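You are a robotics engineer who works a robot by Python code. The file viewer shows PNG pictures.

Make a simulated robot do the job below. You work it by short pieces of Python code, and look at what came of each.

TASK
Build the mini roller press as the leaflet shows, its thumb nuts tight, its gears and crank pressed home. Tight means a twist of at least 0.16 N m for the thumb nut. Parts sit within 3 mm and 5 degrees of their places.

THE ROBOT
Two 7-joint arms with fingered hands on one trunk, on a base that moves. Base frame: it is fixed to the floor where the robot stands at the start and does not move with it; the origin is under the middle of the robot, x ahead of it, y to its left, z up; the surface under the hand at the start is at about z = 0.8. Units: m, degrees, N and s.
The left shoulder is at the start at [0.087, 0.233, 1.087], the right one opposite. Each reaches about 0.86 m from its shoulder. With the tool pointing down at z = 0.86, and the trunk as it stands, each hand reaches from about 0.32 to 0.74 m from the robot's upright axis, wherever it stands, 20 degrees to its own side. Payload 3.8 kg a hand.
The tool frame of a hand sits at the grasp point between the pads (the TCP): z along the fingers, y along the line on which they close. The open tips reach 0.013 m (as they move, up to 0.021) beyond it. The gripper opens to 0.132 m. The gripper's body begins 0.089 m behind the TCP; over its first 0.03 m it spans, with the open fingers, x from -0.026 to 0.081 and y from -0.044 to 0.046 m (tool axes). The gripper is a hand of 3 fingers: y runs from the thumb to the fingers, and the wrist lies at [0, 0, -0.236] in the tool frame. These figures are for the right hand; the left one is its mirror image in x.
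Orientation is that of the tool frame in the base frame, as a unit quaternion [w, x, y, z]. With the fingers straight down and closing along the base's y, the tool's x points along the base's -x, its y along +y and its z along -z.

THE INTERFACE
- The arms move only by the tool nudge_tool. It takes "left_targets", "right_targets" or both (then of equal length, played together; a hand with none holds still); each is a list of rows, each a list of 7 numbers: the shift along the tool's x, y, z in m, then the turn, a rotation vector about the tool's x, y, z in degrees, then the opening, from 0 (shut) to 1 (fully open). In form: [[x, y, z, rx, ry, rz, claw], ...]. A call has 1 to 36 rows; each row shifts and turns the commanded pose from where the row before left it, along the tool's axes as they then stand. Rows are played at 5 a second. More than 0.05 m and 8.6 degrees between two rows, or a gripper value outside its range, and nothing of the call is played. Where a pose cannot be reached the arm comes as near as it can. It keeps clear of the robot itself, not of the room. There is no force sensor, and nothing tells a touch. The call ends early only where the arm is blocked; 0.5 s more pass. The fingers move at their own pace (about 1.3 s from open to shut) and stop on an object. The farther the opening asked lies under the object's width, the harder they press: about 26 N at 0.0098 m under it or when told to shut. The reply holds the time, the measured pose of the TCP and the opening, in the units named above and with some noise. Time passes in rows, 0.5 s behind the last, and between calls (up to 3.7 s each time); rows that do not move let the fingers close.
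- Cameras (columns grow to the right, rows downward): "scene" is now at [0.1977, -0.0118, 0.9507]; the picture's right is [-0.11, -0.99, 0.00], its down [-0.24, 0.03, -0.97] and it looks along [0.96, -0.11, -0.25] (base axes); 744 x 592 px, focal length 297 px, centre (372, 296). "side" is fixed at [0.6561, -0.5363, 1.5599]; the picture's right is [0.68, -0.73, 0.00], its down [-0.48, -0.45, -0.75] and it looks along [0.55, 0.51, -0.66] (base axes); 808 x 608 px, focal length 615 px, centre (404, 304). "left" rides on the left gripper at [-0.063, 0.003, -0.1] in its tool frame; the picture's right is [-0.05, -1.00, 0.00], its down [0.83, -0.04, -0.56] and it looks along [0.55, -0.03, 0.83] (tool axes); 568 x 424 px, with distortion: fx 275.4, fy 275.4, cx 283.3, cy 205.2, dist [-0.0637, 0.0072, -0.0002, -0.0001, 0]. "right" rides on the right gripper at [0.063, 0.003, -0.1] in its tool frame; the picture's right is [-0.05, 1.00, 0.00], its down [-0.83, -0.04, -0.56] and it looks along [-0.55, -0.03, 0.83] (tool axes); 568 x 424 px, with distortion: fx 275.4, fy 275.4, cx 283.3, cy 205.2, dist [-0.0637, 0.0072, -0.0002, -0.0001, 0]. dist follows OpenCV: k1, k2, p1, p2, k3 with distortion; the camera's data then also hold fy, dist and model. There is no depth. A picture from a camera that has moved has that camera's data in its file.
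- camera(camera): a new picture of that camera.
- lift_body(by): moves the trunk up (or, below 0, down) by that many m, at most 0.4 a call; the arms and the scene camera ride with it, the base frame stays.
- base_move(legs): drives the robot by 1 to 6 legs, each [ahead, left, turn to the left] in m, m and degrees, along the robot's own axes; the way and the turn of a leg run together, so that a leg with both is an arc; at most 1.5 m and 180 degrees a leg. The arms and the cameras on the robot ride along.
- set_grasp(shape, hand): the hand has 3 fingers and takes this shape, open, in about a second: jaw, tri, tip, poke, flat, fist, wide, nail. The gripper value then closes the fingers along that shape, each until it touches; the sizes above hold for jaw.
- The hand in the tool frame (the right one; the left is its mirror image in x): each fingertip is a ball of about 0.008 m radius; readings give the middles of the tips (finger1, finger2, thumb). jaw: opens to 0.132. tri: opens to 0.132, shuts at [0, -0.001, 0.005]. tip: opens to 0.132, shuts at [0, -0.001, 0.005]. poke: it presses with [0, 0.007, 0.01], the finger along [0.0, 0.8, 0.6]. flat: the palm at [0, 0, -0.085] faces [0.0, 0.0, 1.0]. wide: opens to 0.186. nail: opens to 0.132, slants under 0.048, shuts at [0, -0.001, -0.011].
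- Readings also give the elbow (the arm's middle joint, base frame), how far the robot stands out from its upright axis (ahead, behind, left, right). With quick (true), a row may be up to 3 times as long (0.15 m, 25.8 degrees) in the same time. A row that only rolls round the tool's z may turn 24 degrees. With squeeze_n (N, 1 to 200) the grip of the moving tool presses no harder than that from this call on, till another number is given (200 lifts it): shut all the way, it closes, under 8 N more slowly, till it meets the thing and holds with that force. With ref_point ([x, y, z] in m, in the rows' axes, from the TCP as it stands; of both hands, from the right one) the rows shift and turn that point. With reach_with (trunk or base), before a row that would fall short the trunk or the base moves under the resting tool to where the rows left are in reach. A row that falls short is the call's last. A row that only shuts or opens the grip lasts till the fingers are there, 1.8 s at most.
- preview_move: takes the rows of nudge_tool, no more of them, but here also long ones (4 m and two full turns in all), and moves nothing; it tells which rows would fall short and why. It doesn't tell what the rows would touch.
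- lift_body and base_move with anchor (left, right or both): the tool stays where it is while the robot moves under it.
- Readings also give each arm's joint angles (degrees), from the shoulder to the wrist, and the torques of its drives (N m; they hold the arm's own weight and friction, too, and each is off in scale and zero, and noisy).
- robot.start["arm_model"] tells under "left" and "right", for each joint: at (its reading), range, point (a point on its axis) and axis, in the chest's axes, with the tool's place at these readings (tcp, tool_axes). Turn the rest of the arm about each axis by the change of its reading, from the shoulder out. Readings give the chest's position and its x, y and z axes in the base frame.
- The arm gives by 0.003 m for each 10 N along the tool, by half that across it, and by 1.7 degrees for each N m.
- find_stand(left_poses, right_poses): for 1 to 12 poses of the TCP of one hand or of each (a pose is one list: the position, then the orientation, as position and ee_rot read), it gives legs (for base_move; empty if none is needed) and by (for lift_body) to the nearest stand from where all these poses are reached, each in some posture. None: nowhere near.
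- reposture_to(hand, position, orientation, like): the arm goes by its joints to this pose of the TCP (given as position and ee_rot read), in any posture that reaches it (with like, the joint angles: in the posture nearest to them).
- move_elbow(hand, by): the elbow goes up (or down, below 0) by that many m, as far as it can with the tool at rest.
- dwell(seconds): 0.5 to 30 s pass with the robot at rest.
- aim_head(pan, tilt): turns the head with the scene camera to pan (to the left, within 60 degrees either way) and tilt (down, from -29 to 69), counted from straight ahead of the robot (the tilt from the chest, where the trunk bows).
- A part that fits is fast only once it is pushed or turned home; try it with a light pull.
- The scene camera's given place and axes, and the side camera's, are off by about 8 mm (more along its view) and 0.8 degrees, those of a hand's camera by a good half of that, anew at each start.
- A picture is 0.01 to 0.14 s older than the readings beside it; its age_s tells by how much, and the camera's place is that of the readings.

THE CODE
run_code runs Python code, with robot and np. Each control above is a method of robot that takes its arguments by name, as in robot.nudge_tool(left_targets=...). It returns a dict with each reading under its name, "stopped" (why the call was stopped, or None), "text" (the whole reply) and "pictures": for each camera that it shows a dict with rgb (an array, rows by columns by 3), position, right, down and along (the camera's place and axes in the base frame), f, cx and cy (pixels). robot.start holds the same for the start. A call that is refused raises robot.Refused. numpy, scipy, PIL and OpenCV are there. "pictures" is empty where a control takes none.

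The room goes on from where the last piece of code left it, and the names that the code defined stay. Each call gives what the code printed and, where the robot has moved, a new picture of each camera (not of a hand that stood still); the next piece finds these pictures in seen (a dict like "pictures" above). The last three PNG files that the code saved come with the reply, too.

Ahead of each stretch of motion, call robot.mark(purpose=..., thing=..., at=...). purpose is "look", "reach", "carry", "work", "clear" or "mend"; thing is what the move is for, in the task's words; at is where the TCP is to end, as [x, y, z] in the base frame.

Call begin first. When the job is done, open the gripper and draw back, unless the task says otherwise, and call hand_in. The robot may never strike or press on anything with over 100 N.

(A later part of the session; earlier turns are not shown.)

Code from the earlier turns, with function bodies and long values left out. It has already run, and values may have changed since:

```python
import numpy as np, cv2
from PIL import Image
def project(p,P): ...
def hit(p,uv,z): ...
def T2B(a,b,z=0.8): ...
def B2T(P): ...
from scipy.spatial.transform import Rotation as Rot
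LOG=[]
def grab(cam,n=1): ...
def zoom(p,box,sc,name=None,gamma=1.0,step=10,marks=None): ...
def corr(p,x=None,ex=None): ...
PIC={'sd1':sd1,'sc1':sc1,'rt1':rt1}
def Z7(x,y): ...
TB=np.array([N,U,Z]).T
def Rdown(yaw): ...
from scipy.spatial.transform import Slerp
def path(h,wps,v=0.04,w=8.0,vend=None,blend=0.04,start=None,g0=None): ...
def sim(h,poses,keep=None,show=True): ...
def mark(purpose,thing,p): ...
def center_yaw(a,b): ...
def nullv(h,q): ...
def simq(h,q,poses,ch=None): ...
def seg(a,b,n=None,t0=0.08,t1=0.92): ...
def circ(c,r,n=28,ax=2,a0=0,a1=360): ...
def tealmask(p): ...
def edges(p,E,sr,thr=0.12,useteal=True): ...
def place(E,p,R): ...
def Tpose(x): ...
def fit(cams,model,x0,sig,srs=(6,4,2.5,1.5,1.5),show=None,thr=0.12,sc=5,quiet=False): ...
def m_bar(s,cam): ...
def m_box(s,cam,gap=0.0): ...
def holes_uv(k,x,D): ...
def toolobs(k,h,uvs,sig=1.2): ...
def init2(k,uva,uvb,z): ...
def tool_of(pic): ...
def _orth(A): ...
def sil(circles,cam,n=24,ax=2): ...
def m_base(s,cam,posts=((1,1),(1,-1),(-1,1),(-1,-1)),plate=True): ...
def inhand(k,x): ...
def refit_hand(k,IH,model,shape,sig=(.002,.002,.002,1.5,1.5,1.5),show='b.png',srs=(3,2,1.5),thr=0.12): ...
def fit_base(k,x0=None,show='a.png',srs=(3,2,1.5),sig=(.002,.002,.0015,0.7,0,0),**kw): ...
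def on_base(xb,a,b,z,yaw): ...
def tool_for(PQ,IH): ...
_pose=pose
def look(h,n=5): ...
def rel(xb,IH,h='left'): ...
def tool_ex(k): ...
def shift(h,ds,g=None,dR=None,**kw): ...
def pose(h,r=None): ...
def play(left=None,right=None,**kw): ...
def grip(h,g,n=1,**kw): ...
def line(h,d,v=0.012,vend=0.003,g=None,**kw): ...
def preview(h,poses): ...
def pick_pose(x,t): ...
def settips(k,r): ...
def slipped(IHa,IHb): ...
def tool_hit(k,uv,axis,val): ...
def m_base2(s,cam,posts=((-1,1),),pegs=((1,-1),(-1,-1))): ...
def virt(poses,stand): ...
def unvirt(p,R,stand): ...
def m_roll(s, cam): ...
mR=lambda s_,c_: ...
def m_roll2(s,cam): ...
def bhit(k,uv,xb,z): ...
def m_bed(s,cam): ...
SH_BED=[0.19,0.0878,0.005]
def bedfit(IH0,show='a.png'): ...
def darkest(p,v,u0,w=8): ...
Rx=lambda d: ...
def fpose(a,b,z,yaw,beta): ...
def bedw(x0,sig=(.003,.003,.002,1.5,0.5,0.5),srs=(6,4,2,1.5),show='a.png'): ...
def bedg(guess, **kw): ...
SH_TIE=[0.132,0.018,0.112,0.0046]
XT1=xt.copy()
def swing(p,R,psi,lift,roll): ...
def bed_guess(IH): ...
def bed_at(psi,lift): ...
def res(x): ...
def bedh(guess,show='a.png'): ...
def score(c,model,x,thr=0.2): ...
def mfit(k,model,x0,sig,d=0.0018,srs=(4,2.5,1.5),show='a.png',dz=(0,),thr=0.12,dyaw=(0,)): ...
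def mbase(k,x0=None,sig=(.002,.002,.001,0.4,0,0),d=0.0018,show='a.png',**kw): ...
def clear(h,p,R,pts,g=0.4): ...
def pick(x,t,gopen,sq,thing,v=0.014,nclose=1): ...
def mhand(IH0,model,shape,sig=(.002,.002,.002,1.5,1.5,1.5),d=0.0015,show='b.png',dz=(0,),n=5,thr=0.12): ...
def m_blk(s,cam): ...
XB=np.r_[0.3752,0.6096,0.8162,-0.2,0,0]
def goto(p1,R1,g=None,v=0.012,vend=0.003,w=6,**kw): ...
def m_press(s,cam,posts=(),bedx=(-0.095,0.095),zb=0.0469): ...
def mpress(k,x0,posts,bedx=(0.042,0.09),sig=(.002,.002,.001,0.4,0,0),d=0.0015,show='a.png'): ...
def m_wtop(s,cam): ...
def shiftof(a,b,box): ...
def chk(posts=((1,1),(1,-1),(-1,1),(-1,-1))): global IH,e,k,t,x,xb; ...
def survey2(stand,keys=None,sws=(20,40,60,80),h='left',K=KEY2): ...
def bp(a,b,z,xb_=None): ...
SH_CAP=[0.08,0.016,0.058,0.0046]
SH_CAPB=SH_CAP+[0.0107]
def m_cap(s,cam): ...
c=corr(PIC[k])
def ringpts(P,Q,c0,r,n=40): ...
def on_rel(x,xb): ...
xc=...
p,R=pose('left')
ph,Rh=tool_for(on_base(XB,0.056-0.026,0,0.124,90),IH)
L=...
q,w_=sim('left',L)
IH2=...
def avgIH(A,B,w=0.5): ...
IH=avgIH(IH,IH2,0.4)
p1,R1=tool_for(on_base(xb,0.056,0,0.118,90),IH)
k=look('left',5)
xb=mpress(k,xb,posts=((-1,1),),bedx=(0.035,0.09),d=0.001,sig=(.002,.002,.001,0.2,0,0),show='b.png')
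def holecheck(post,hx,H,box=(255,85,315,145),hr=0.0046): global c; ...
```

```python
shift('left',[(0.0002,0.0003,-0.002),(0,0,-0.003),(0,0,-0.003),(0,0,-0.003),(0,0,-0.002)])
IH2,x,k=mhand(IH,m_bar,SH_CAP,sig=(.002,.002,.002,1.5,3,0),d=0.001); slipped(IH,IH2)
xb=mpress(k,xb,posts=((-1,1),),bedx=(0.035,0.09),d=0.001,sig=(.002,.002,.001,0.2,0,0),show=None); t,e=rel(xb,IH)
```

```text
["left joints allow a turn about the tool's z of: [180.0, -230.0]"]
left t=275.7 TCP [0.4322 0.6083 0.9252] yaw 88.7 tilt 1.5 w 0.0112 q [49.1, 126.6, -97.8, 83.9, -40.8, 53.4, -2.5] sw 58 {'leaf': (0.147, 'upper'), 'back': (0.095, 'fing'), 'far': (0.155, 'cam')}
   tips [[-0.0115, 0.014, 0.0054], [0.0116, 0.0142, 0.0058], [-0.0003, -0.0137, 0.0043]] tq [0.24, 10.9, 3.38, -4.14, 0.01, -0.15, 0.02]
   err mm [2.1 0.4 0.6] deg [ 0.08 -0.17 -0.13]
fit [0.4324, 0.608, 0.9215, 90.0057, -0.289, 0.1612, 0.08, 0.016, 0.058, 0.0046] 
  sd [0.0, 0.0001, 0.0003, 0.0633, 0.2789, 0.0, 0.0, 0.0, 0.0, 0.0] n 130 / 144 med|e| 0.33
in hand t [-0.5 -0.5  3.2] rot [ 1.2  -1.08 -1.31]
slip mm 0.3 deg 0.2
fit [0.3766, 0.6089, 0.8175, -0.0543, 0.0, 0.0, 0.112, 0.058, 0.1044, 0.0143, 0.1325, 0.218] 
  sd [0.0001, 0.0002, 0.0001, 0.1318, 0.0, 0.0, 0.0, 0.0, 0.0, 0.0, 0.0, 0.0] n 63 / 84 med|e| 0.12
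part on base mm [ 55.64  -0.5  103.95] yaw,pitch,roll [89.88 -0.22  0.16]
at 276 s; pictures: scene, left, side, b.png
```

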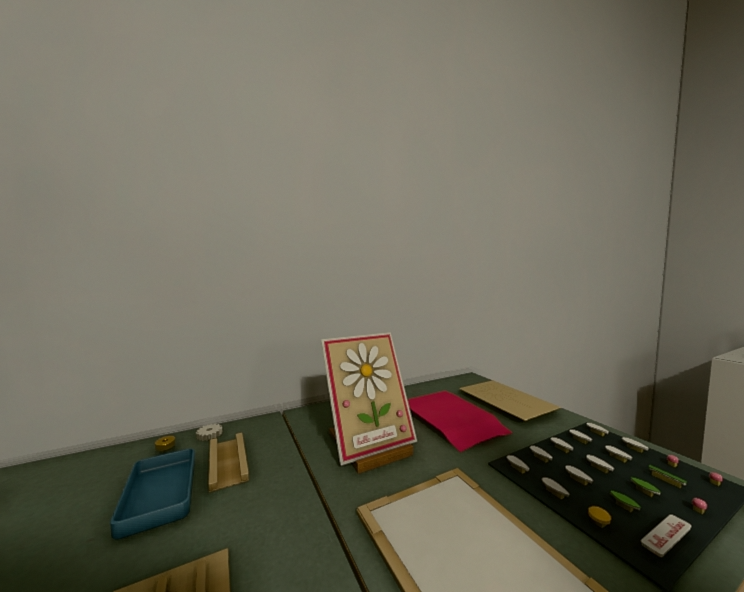

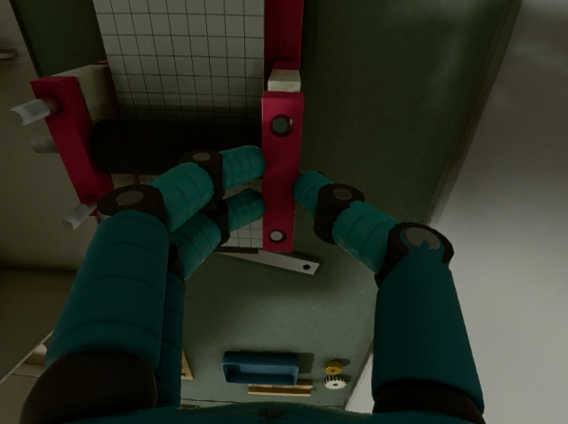

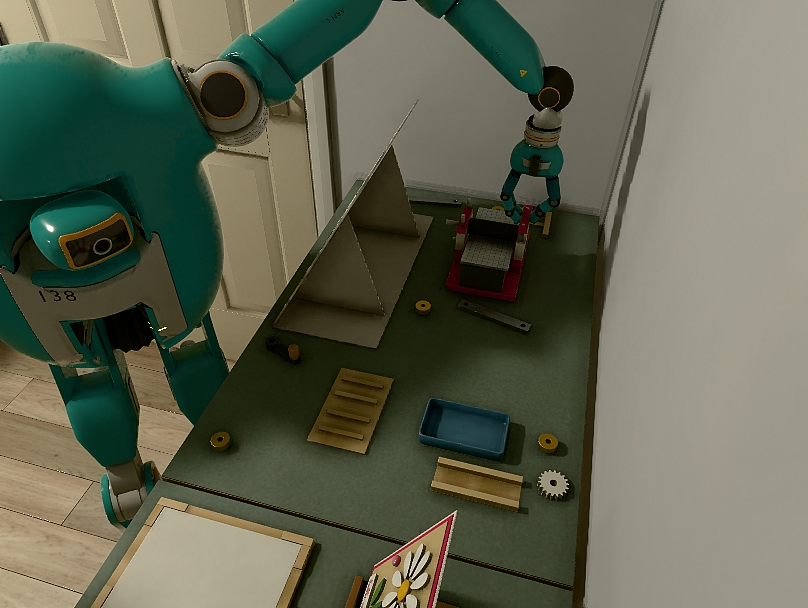

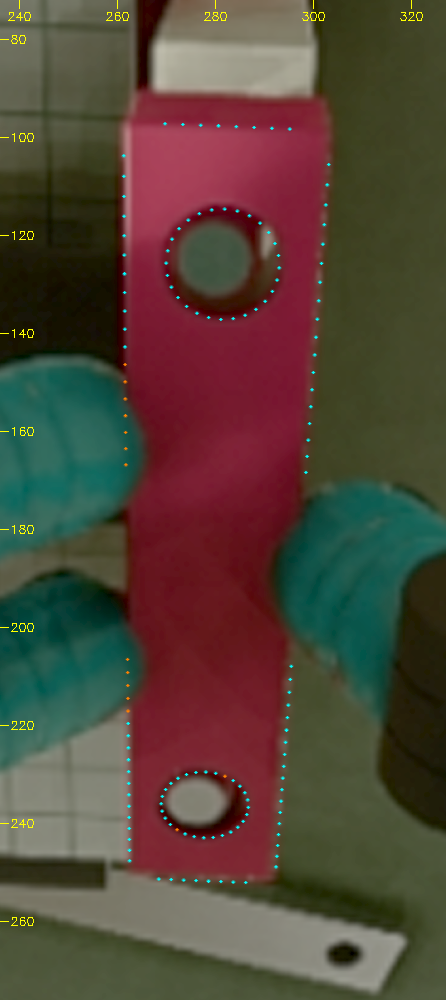

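```python
for r_ in LOG:
    if 60<r_['time']<200 and 'left_position' in r_:
        p_,R_=_pose('left',r_); T_=B2T(p_)
        if T_[2]<0.83 or r_['left_shape']=='nail':
            tips=np.array(r_['left_fingertips']); print('%.1f'%r_['time'],r_['left_shape'],T_.round(4),'w',r_['left_width'],(tips*1000).round(1).tolist(),'ball h',((p_+tips@R_.T)[:,2]*1000-800.5).round(1))
zoom(PIC['scn'],(0,0,744,592),1.5,'a.png',0.7,step=50)
```

```text
61.5 jaw [0.5067 0.5784 0.8295] w 0.0642 [[-12.2, 40.2, 5.8], [11.3, 40.1, 4.4], [0.6, -40.4, 3.9]] ball h [23.5 24.9 24.8]
62.9 jaw [0.5068 0.5783 0.8294] w 0.0464 [[-11.7, 32.1, 5.1], [12.4, 31.6, 5.6], [-0.1, -31.0, 3.8]] ball h [24.1 23.6 24.8]
93.8 jaw [0.2305 0.217  0.8251] w 0.0475 [[-12.1, 33.0, 5.2], [12.6, 31.8, 5.0], [0.3, -31.6, 4.5]] ball h [19.4 19.6 20.1]
95.3 jaw [0.2299 0.2176 0.825 ] w 0.0286 [[-12.3, 21.7, 4.7], [12.0, 21.0, 5.3], [-0.2, -23.2, 3.1]] ball h [19.8 19.2 21.4]
109.8 jaw [0.4429 0.3438 0.8146] w 0.1021 [[-11.6, 59.6, 5.1], [11.6, 58.6, 6.2], [0.6, -60.5, 4.9]] ball h [9.  7.9 9.2]
110.3 jaw [0.4427 0.3434 0.8126] w 0.1021 [[-11.6, 59.6, 5.1], [12.5, 60.3, 6.9], [0.6, -60.5, 4.9]] ball h [7.  5.3 7.2]
111.0 jaw [0.4407 0.3436 0.814 ] w 0.0918 [[-10.9, 53.6, 5.5], [11.4, 53.7, 5.1], [0.1, -54.9, 4.0]] ball h [8.1 8.5 9.4]
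117.1 jaw [0.4412 0.3459 0.8141] w 0.095 [[-12.0, 55.8, 4.5], [12.4, 54.6, 5.4], [0.5, -56.7, 3.7]] ball h [ 8.9  8.1 10. ]
119.1 jaw [0.4411 0.3464 0.8138] w 0.0782 [[-12.2, 45.8, 4.8], [11.9, 45.9, 5.0], [-0.5, -52.7, 4.0]] ball h [8.4 8.2 9.4]
121.2 jaw [0.4443 0.347  0.8136] w 0.0948 [[-11.8, 56.3, 5.0], [12.5, 56.6, 5.1], [0.3, -57.5, 3.6]] ball h [8.3 8.2 9.3]
122.5 jaw [0.4438 0.3472 0.815 ] w 0.0822 [[-12.1, 45.7, 5.1], [12.1, 47.6, 5.6], [0.3, -57.5, 3.6]] ball h [ 9.7  9.3 10.5]
123.8 jaw [0.4421 0.3494 0.8151] w 0.0774 [[-12.1, 45.7, 5.1], [12.6, 45.1, 4.8], [0.1, -53.2, 4.6]] ball h [ 9.4  9.7 10.1]
124.9 jaw [0.4428 0.3499 0.8201] w 0.0652 [[-12.1, 38.9, 4.5], [12.1, 39.3, 4.6], [-0.1, -43.5, 3.6]] ball h [15.  15.  16.1]
126.3 jaw [0.4419 0.3538 0.8148] w 0.0872 [[-11.9, 53.0, 5.2], [12.3, 52.1, 5.1], [-0.8, -54.4, 4.5]] ball h [8.9 9.1 9.9]
127.9 jaw [0.442  0.3539 0.8144] w 0.0829 [[-12.3, 48.8, 4.9], [11.6, 48.7, 4.4], [0.2, -51.0, 3.7]] ball h [9.4 9.9 9.8]
129.0 jaw [0.4426 0.3524 0.8204] w 0.0701 [[-12.0, 43.3, 4.9], [11.2, 43.0, 4.3], [-0.3, -44.2, 3.9]] ball h [15.3 16.  15.7]
131.0 nail [0.4426 0.3558 0.8299] w 0.131 [[-12.2, 72.4, 5.5], [11.3, 73.0, 5.0], [0.1, -74.7, 4.2]] ball h [24.4 25.  24.6]
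132.5 nail [0.4426 0.3558 0.8298] w 0.0953 [[-12.2, 54.9, 5.3], [12.6, 54.9, 4.8], [0.1, -57.7, 4.4]] ball h [24.4 25.  24.4]
133.9 nail [0.4411 0.3536 0.8135] w 0.0924 [[-11.2, 54.0, 5.0], [12.2, 54.0, 5.2], [-0.2, -54.6, 3.2]] ball h [8.  7.9 9.8]
135.4 nail [0.4411 0.3537 0.8133] w 0.0862 [[-12.3, 50.9, 4.6], [11.8, 50.5, 4.5], [-0.4, -52.1, 4.0]] ball h [8.7 8.9 8.2]
137.2 nail [0.4413 0.3531 0.8131] w 0.0829 [[-11.6, 49.9, 4.6], [12.2, 50.0, 5.4], [0.1, -49.6, 4.2]] ball h [8.3 7.6 8.1]
139.3 nail [0.442  0.3537 0.8183] w 0.0718 [[-12.5, 45.2, 5.1], [11.9, 45.6, 5.2], [0.1, -43.0, 4.0]] ball h [12.7 12.7 13.8]
141.4 nail [0.441  0.3538 0.83  ] w 0.047 [[-12.3, 30.6, -11.5], [12.0, 30.0, -11.0], [-0.3, -33.0, -10.8]] ball h [41.  40.6 40.3]
144.5 nail [0.4061 0.362  0.8204] w 0.132 [[-12.0, 73.8, 5.7], [11.7, 74.7, 5.3], [-0.1, -75.2, 4.8]] ball h [ 9.1  9.6 20.3]
146.8 nail [0.4694 0.3613 0.819 ] w 0.132 [[-12.2, 76.5, 4.6], [11.8, 77.0, 3.3], [-0.1, -75.2, 4.8]] ball h [ 9.1 10.4 18.5]
148.9 nail [0.4699 0.3602 0.817 ] w 0.132 [[-11.7, 78.8, 3.6], [11.4, 78.2, 3.8], [-0.1, -75.2, 4.8]] ball h [ 8.6  8.5 15.8]
151.4 nail [0.4559 0.3594 0.8462] w 0.1316 [[-11.7, 74.5, 4.3], [12.1, 74.3, 4.9], [-0.1, -75.2, 4.8]] ball h [ 8.5  8.2 75. ]
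154.2 nail [0.4501 0.3911 0.8616] w 0.1318 [[-11.7, 74.5, 4.3], [12.1, 74.3, 4.9], [-0.1, -75.2, 4.8]] ball h [21.6 21.1 93. ]
156.9 nail [0.4563 0.44   0.8684] w 0.1313 [[-11.7, 74.5, 4.3], [12.1, 74.3, 4.9], [-0.1, -75.2, 4.8]] ball h [ 18.5  17.9 110.7]
160.2 nail [0.4848 0.3666 0.8176] w 0.0986 [[-11.9, 57.4, 5.3], [12.0, 57.6, 4.9], [0.0, -59.2, 4.5]] ball h [11.6 12.1 12.7]
161.9 nail [0.4825 0.3665 0.8141] w 0.0851 [[-11.9, 52.3, 4.9], [11.9, 51.4, 5.1], [-0.4, -48.8, 4.1]] ball h [8.7 8.7 9.4]
163.1 nail [0.4745 0.3719 0.8299] w 0.0845 [[-12.8, 50.1, 5.3], [11.9, 51.4, 5.1], [0.0, -49.5, 3.7]] ball h [23.9 24.3 25.8]
165.3 nail [0.407  0.3837 0.8548] w 0.0844 [[-12.8, 50.1, 5.3], [11.9, 51.4, 5.1], [0.0, -49.5, 3.7]] ball h [48.4 48.  51.5]
167.6 nail [0.4066 0.3956 0.8154] w 0.0934 [[-11.8, 54.7, 4.4], [11.8, 55.1, 5.5], [0.7, -55.5, 3.6]] ball h [12.3 11.   9.6]
169.3 nail [0.4064 0.3954 0.8144] w 0.0844 [[-12.1, 50.6, 4.6], [11.7, 50.3, 4.2], [0.0, -50.0, 4.0]] ball h [10.   9.8  9.5]
172.0 nail [0.3726 0.6082 0.9406] w 0.0841 [[-12.1, 50.6, 4.6], [11.7, 50.3, 4.2], [0.0, -50.0, 4.0]] ball h [136.1 136.5 135.5]
173.6 nail [0.3752 0.6097 0.904 ] w 0.0841 [[-12.1, 50.6, 4.6], [11.7, 50.3, 4.2], [0.0, -50.0, 4.0]] ball h [99.5 99.9 98.9]
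175.1 nail [0.3738 0.6103 0.8694] w 0.0841 [[-12.1, 50.6, 4.6], [11.7, 50.3, 4.2], [0.0, -50.0, 4.0]] ball h [64.9 65.3 64.3]
176.6 nail [0.3749 0.6098 0.8681] w 0.0945 [[-12.0, 55.4, 5.3], [12.1, 55.7, 5.2], [0.1, -56.0, 4.3]] ball h [62.9 63.  62.7]
178.3 nail [0.3752 0.611  0.9445] w 0.0951 [[-12.0, 55.4, 5.3], [12.1, 55.7, 5.2], [0.1, -56.0, 4.3]] ball h [139.3 139.4 139.1]
184.6 jaw [0.5028 0.7215 0.8284] w 0.0119 [[-11.8, 13.0, 5.4], [13.0, 12.8, 4.6], [0.1, -14.7, 3.8]] ball h [22.5 23.3 24.1]
at 276 s; pictures: a.png
```

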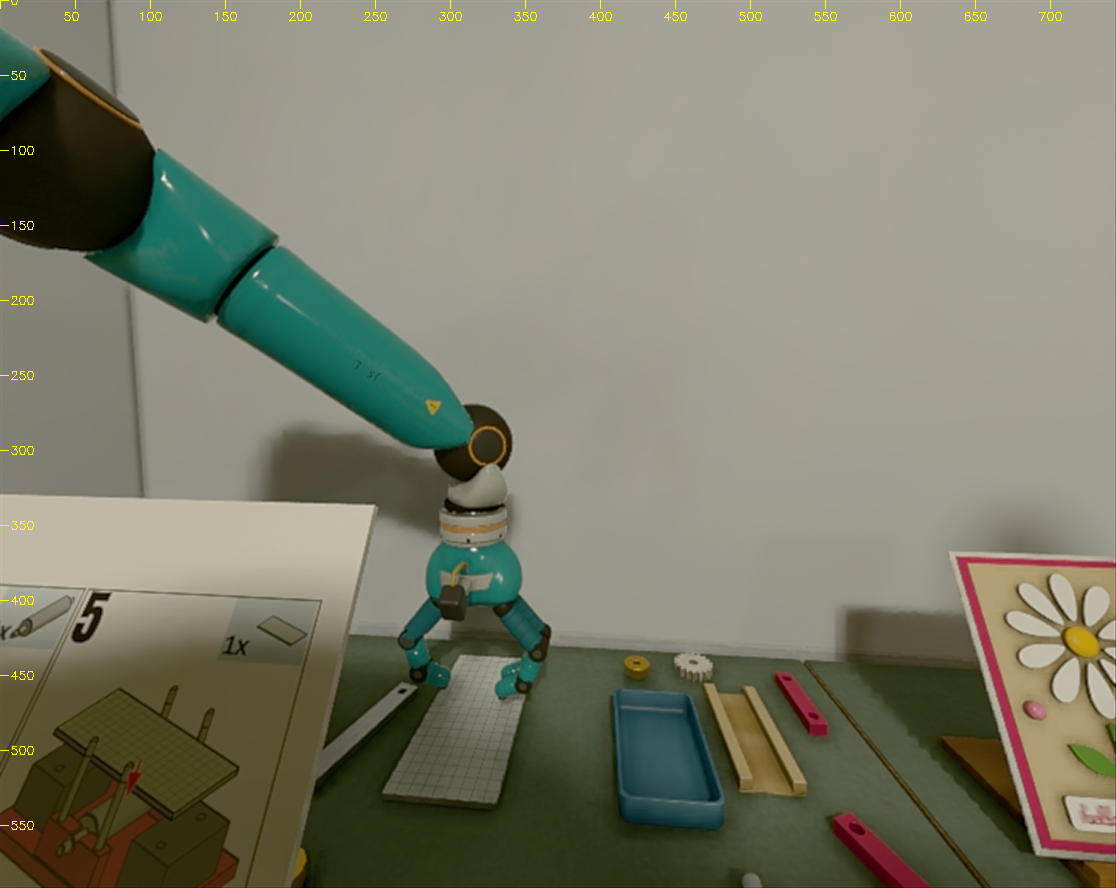

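```python
zoom(PIC['scn'],(255,405,375,480),11,'a.png',0.7,step=10)
zoom(PIC['lt60'],(120,100,460,300),4,'b.png',0.6,step=20)
print(PIC['lt60'].keys(), B2T(tool_of(PIC['lt60'])[0]))
```

```text
dict_keys(['position', 'right', 'down', 'along', 'f', 'cx', 'cy', 'fy', 'dist', 'model', 'age_s', 'rgb', 'pos_sd', 'cam']) [0.44311645 0.35371173 0.82899017]
at 276 s; pictures: a.png, b.png
```

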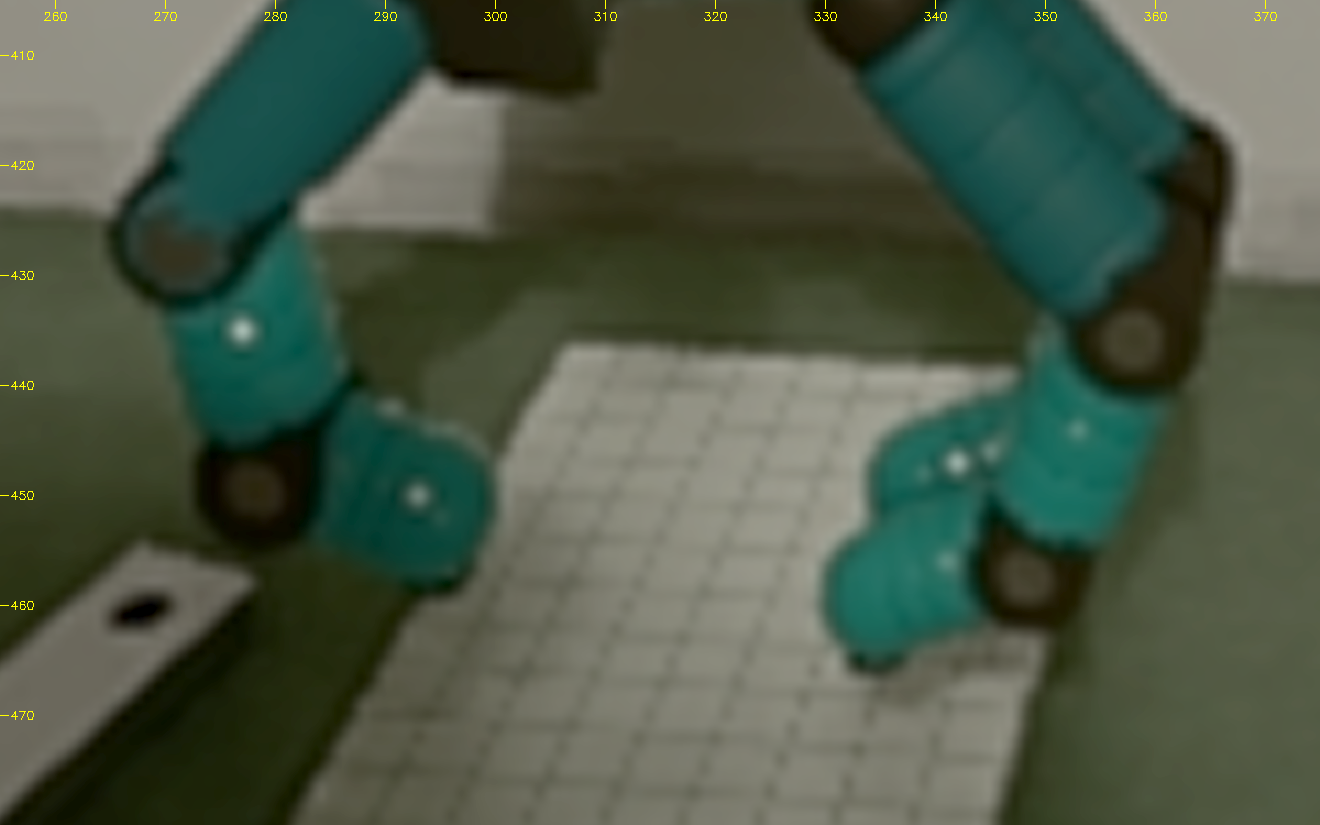

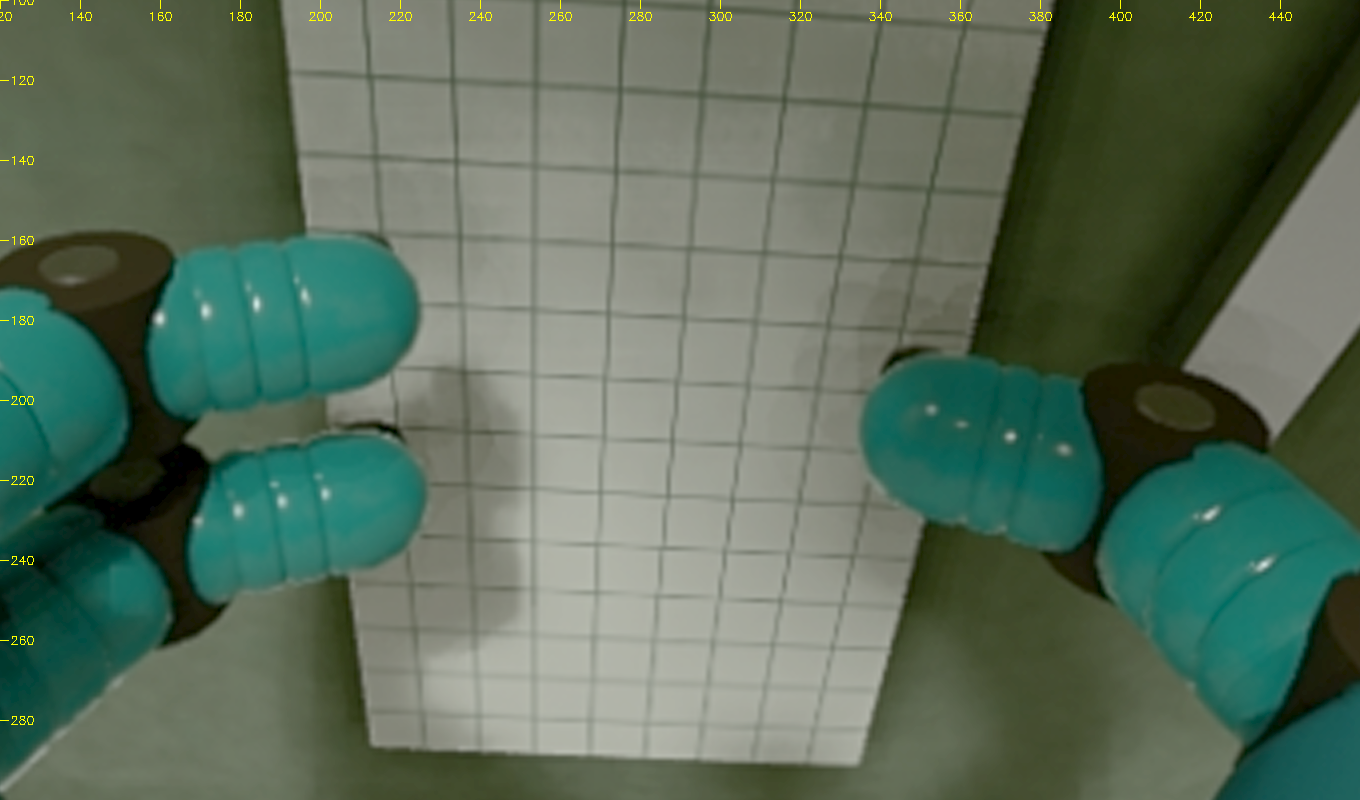

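```python
p,R=pose('left')
L=path('left',[(p+TB@np.array([-0.0005,0.0001,-0.016]),R,0)],v=0.005,vend=0.003)
pe=L[-1][0]
play(left=L)
up=[(pe,R,0.22)]+path('left',[(pe+[0,0,0.028],R,0.22),(T2B(0.425,0.585,0.965),Rdown(78),0.22)],v=0.025,start=(pe,R),g0=0.22)
mark('clear','red cap',up[-1][0]); play(left=up)
k=look('left',5); xb=mpress(k,XB,posts=((1,1),(-1,1)),bedx=(0.035,0.09),d=0.0015,show=None)
P,Q=on_base(xb,0.056,0,0.081,90)
xs=mfit(k,m_bar,np.r_[B2T(P),90+xb[3],0,0,SH_CAP],[.001,.001,.003,1,2,0,0,0,0,0],d=0.0008,show='a.png',dz=(0,0.004)); on_rel(xs,xb)
ps5=grab('side',8); cs=corr(ps5)
mk=[project(cs,bp(0.056+sa*0.008,sb*0.04,z)[None])[0] for sa in(1,-1) for sb,z in((1,0.081),(-1,0.081),(-1,0.0702))]
zoom(ps5,(440,190,550,340),6.5,'b.png',0.55,marks=mk)
```

```text
["left joints allow a turn about the tool's z of: [180.0, -230.0]"]
left t=277.5 TCP [0.4307 0.6092 0.9105] yaw 88.7 tilt 1.5 w 0.0113 q [48.7, 124.8, -99.3, 83.6, -39.8, 51.2, -3.2] sw 60 {'leaf': (0.145, 'upper'), 'back': (0.096, 'fing'), 'far': (0.154, 'cam')}
   tips [[-0.0115, 0.014, 0.0054], [0.0118, 0.013, 0.0053], [-0.0003, -0.0137, 0.0043]] tq [0.11, 10.39, 3.26, -3.95, -0.16, -0.16, 0.05]
   err mm [-0.8  1.5  1.8] deg [ 0.12 -0.03  0.02]
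["left joints allow a turn about the tool's z of: [170.0, -230.0]"]
left t=280.0 TCP [0.4242 0.5859 0.9645] yaw 78.0 tilt 0.2 w 0.029 q [51.3, 132.4, -91.7, 90.6, -48.2, 57.2, -4.7] sw 51 {'leaf': (0.157, 'upper'), 'back': (0.102, 'fing'), 'far': (0.181, 'cam')}
   tips [[-0.012, 0.0221, 0.0048], [0.0116, 0.0233, 0.0053], [-0.0004, -0.0226, 0.0043]] tq [0.4, 10.35, 4.35, -4.27, 0.06, 0.05, 0.01]
   err mm [-0.8  0.9 -0.5] deg [-0.1  -0.13  0.03]
fit [0.3753, 0.6103, 0.8155, -0.2067, 0.0, 0.0, 0.112, 0.058, 0.1044, 0.0143, 0.1325, 0.218] 
  sd [0.0001, 0.0001, 0.0002, 0.0523, 0.0, 0.0, 0.0, 0.0, 0.0, 0.0, 0.0, 0.0] n 78 / 108 med|e| 0.21
fit [0.4315, 0.6109, 0.9076, 89.9797, -14.5399, 0.0, 0.08, 0.016, 0.058, 0.0046] 
  sd [0.0, 0.0001, 0.0006, 0.0865, 0.5028, 0.0, 0.0, 0.0, 0.0, 0.0] n 140 / 144 med|e| 0.36
on base mm [56.24  0.82 92.12] [ 90.19 -14.54   0.  ]
at 280 s; pictures: scene, left, side, a.png, b.png
```

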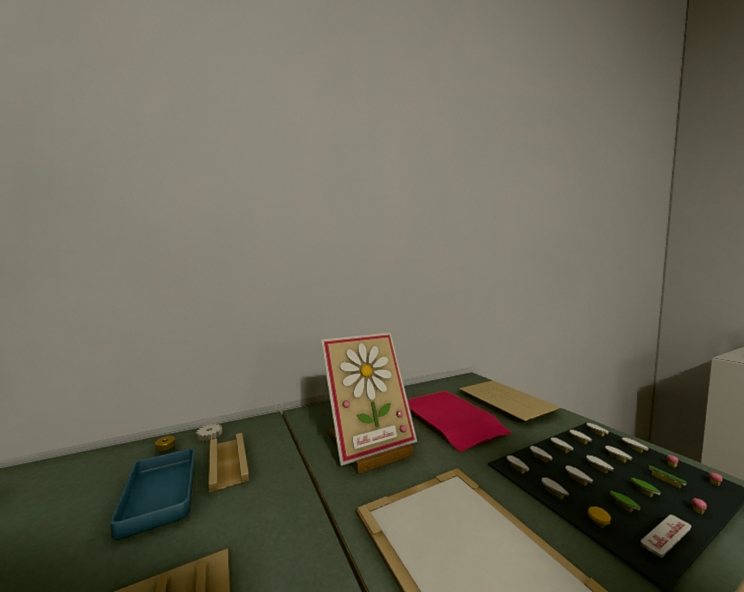

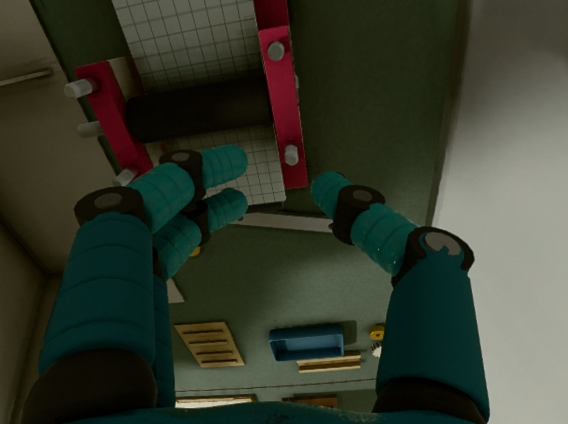

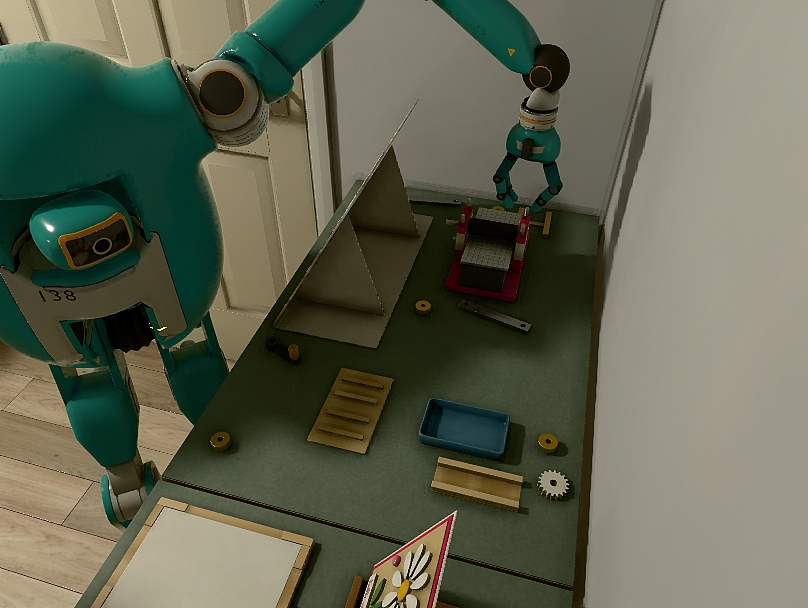

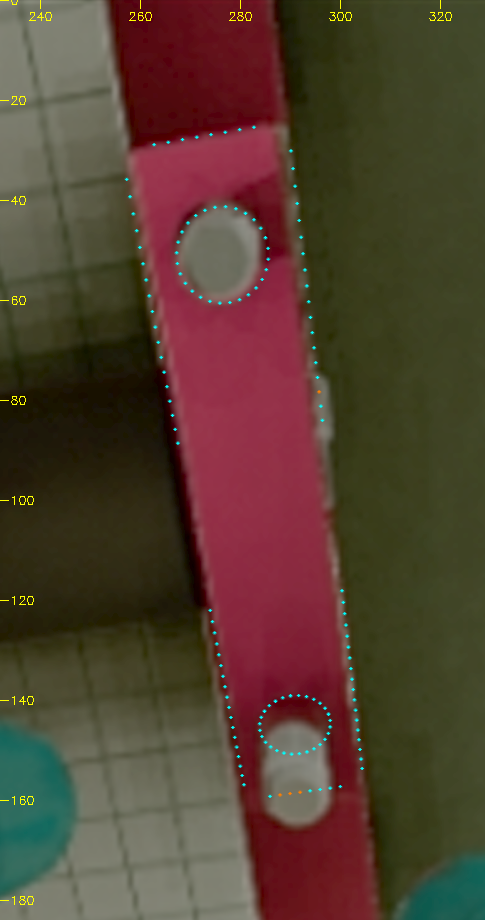

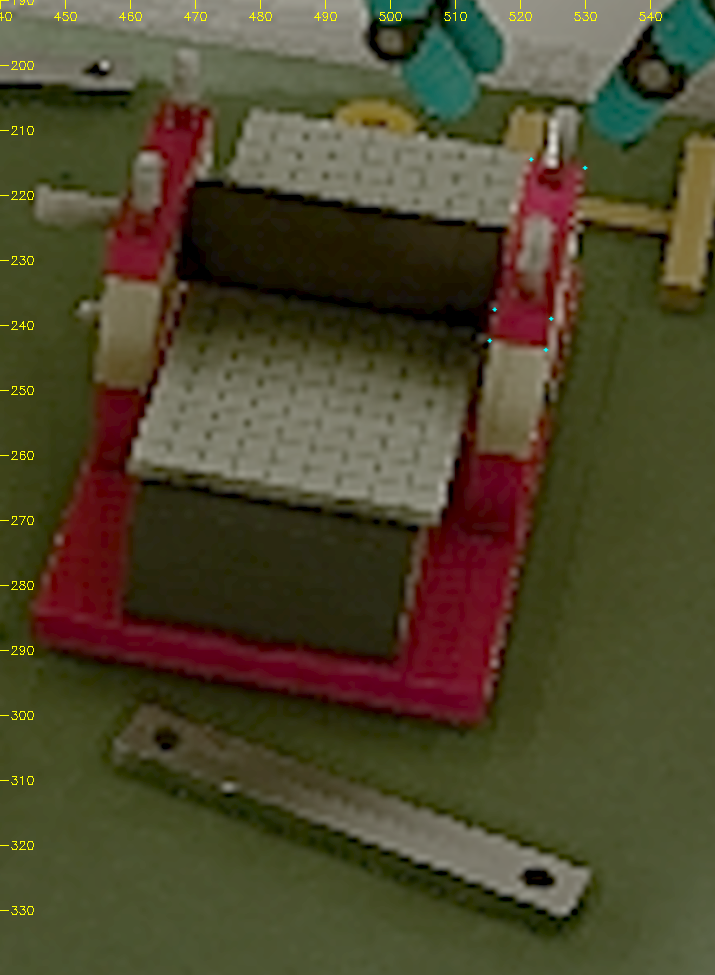

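```python
c=corr(PIC[k]); P,Q=on_base(xb,0.056,0,0.081,90)
E=place(m_bar(SH_CAP,None),P,Q)
zoom(PIC[k],(235,10,330,185),5.5,'a.png',0.6,marks=project(c,E[:,:3]))
# knuckle geometry from the hand camera
def tool_ray(kk,uv,xplane):
    c=corr(PIC[kk]); p,R=tool_of(PIC[kk]); A=hit(c,np.array(uv,float),0.5); o=R.T@(c['position']-p); d=R.T@(np.ravel(A)-c['position']); return ((o+d*(xplane-o[0])/d[0])*1000).round(1)
zoom(PIC[k],(0,100,568,424),2.4,'b.png',0.6,step=20); zoom(PIC['lt60'],(0,100,568,424),2.4,'c.png',0.6,step=20)
print(SH_TIE,XT1)
```

```text
[0.132, 0.018, 0.112, 0.0046] [  0.4113375    0.45183109   0.80565791 -15.14936104   0.
   0.           0.13620737   0.02020514   0.112        0.00455998]
at 280 s; pictures: a.png, b.png, c.png
```

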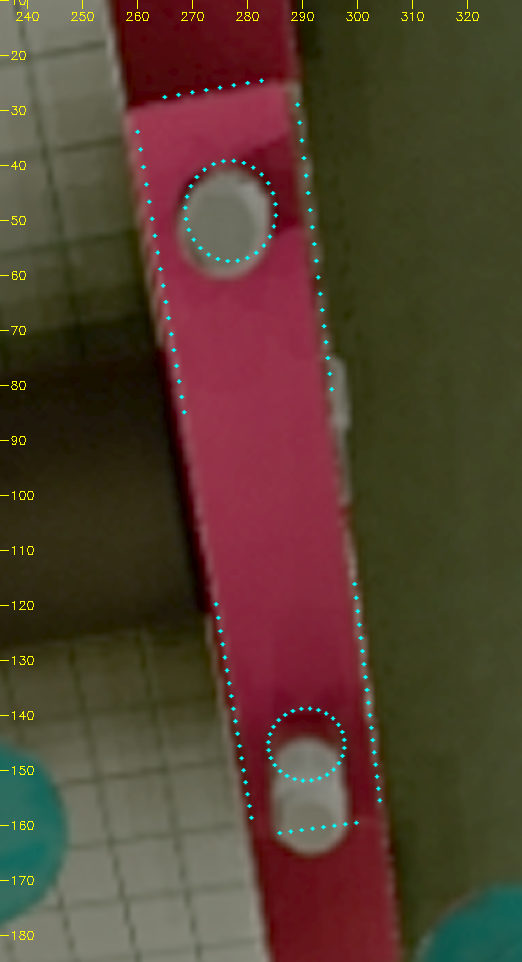

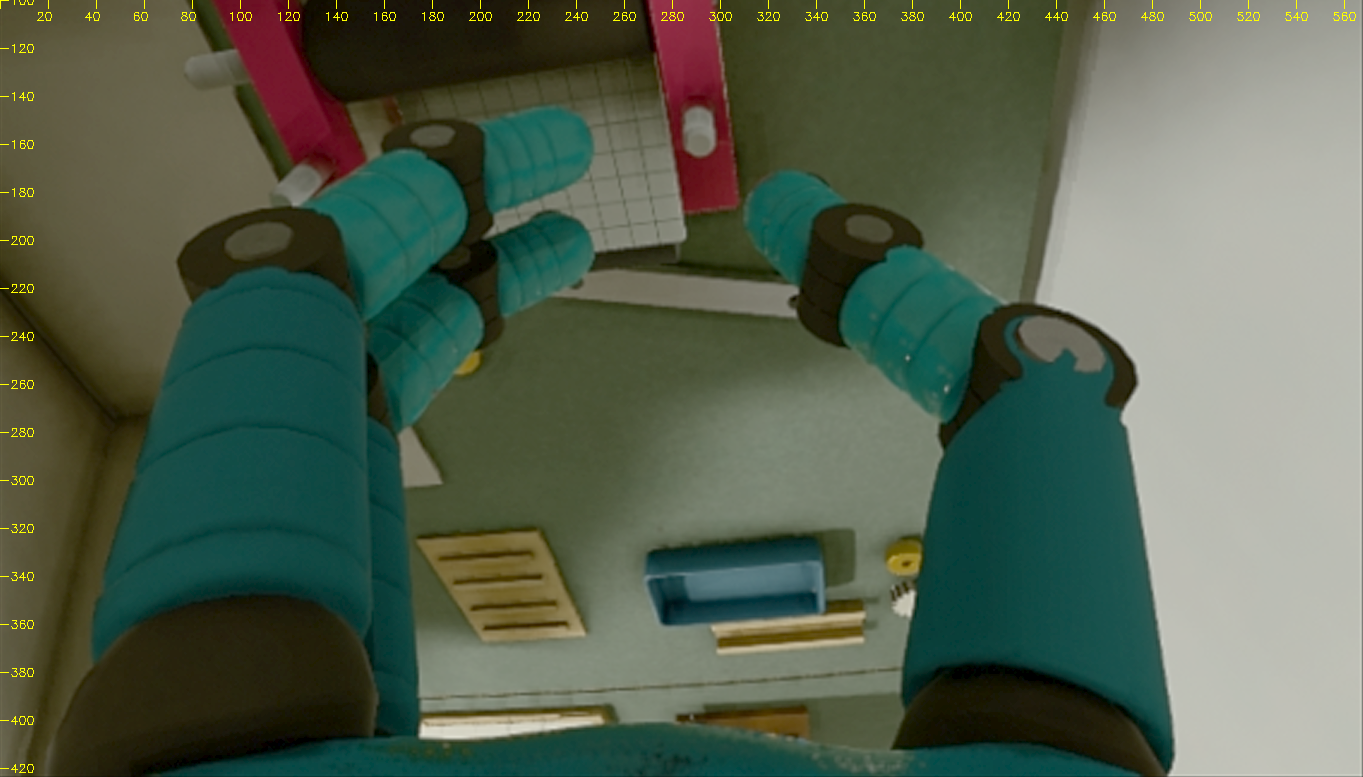

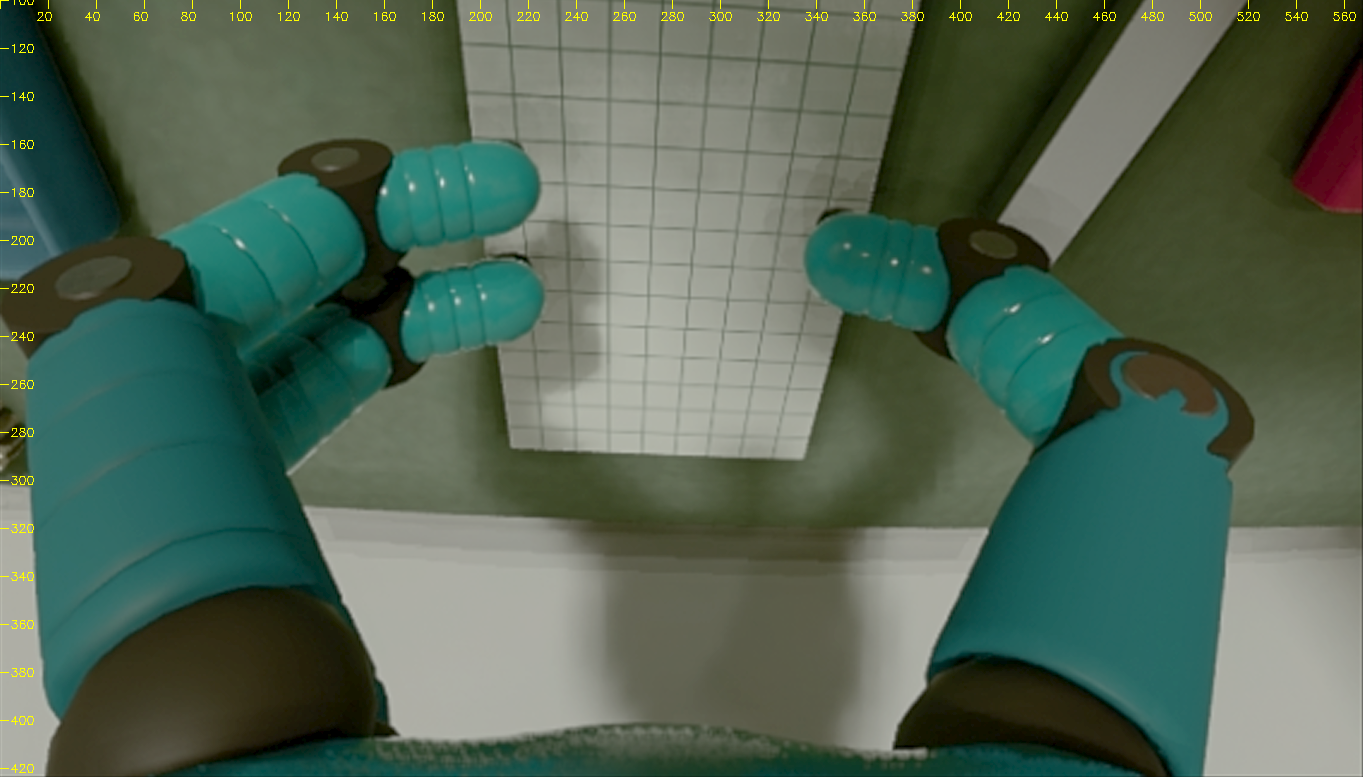

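```python
for kk,pts_ in ((k,[((180,156),-0.0205),((107,200),-0.022),((362,196),-0.0095),((441,243),-0.011)]),('lt60',[((139,166),-0.0205),((39,216),-0.022),((413,202),-0.0095),((487,260),-0.011)])):
    print(kk,[tool_ray(kk,uv,xp).tolist() for uv,xp in pts_])
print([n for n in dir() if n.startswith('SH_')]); print(SH_BED if 'SH_BED' in dir() else '')
# dark block end and bed end from the side picture
for nm,uv,z in(('bed -b corner rear',(507.5,269.5),0.8162+0.0469),('bed -b corner front',(460.5,261.5),0.8162+0.0469),('dark block foot rear',(501.5,291),0.8162),('plate corner top',(514,297),0.8162)):
    print(nm,B2T(hit(cs,np.array(uv),z)).round(4))
```

```text
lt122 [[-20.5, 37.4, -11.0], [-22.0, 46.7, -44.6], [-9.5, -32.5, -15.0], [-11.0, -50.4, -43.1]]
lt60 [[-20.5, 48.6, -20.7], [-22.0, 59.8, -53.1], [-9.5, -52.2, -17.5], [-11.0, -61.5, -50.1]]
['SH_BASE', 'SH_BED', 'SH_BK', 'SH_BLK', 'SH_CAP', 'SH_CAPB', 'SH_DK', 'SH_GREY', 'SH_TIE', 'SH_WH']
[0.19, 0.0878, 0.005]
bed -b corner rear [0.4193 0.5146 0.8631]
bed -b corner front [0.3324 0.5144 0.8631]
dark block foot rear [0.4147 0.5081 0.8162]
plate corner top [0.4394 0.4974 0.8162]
at 280 s; pictures: none, as the robot has not moved
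```

```python
yt=-15.1; Rt=Rdown(yt); ct=T2B(0.4113,0.4518,0.8076)
ph=ct-Rt[:,1]*0.0175; ph[2]=0.855
L=path('left',[(T2B(0.412,0.47,0.95),Rdown(10),0.40),(ph+[0,0,0.03],Rt,0.455),(ph,Rt,0.455)],v=0.035,vend=0.006,blend=0.05); q,w_=sim('left',L); print(len(L))
print(np.array([np.r_[B2T(p_),np.degrees(np.arctan2(-(TB.T@R_)[0,1],(TB.T@R_)[1,1]))] for p_,R_,g_ in L]).round(3))
```

```text
sim left 15 rows; q [ 55. 116. -90. 105. -72.  46. -61.] sw 45 maxdq 5 {'leaf': (0.127, 'upper', 14), 'back': (0.089, 'cam', 8), 'far': (0.181, 'elbow', 3)}
15
[[  0.424   0.58    0.964  73.955]
 [  0.423   0.568   0.962  67.324]
 [  0.421   0.555   0.961  59.602]
 [  0.42    0.542   0.959  51.88 ]
 [  0.418   0.529   0.957  44.158]
 [  0.417   0.515   0.956  36.436]
 [  0.415   0.502   0.954  28.714]
 [  0.414   0.489   0.952  20.991]
 [  0.413   0.476   0.947  13.269]
 [  0.411   0.464   0.936   5.547]
 [  0.409   0.453   0.918  -2.175]
 [  0.408   0.442   0.899  -9.706]
 [  0.407   0.436   0.882 -15.1  ]
 [  0.407   0.435   0.865 -15.1  ]
 [  0.407   0.435   0.855 -15.1  ]]
at 280 s; pictures: none, as the robot has not moved
```

```python
mark('reach','steel tie bar',[ph[0],ph[1],0.8145]); play(left=L)
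k=look('left',6)
xt=mfit(k,m_bar,[0.4113,0.4518,0.8072,-15.1,0,0,0.134,0.0198,0.112,0.0046],[.003,.003,0.002,2,0,0,0.003,0.001,0,0.0003],d=0.002,show='a.png')
print(B2T(tool_of(PIC[k])[0]))
zoom(PIC[k],(0,0,568,424),2.4,'b.png',0.6,step=20)
```

```text
["left joints allow a turn about the tool's z of: [110.0, -230.0]"]
left t=283.3 TCP [0.4065 0.4335 0.8546] yaw -14.9 tilt 0.1 w 0.059 q [52.9, 116.2, -87.7, 105.1, -72.2, 46.1, -59.7] sw 45 {'leaf': (0.127, 'upper'), 'back': (0.096, 'cam'), 'far': (0.208, 'elbow')}
   tips [[-0.012, 0.0364, 0.0048], [0.0125, 0.0382, 0.0053], [-0.0006, -0.039, 0.0041]] tq [3.19, 9.49, 4.66, -2.56, -0.08, -0.17, 0.02]
   err mm [-0.2 -1.4 -0.4] deg [-0.07 -0.09 -0.24]
fit [0.4101, 0.4505, 0.8063, -15.1156, 0.0, 0.0, 0.1361, 0.0203, 0.112, 0.0045] 
  sd [0.0001, 0.0, 0.0002, 0.0345, 0.0, 0.0, 0.0002, 0.0001, 0.0, 0.0] n 144 / 144 med|e| 0.13
[0.40766889 0.43455293 0.85448895]
at 283 s; pictures: scene, left, side, a.png, b.png
```

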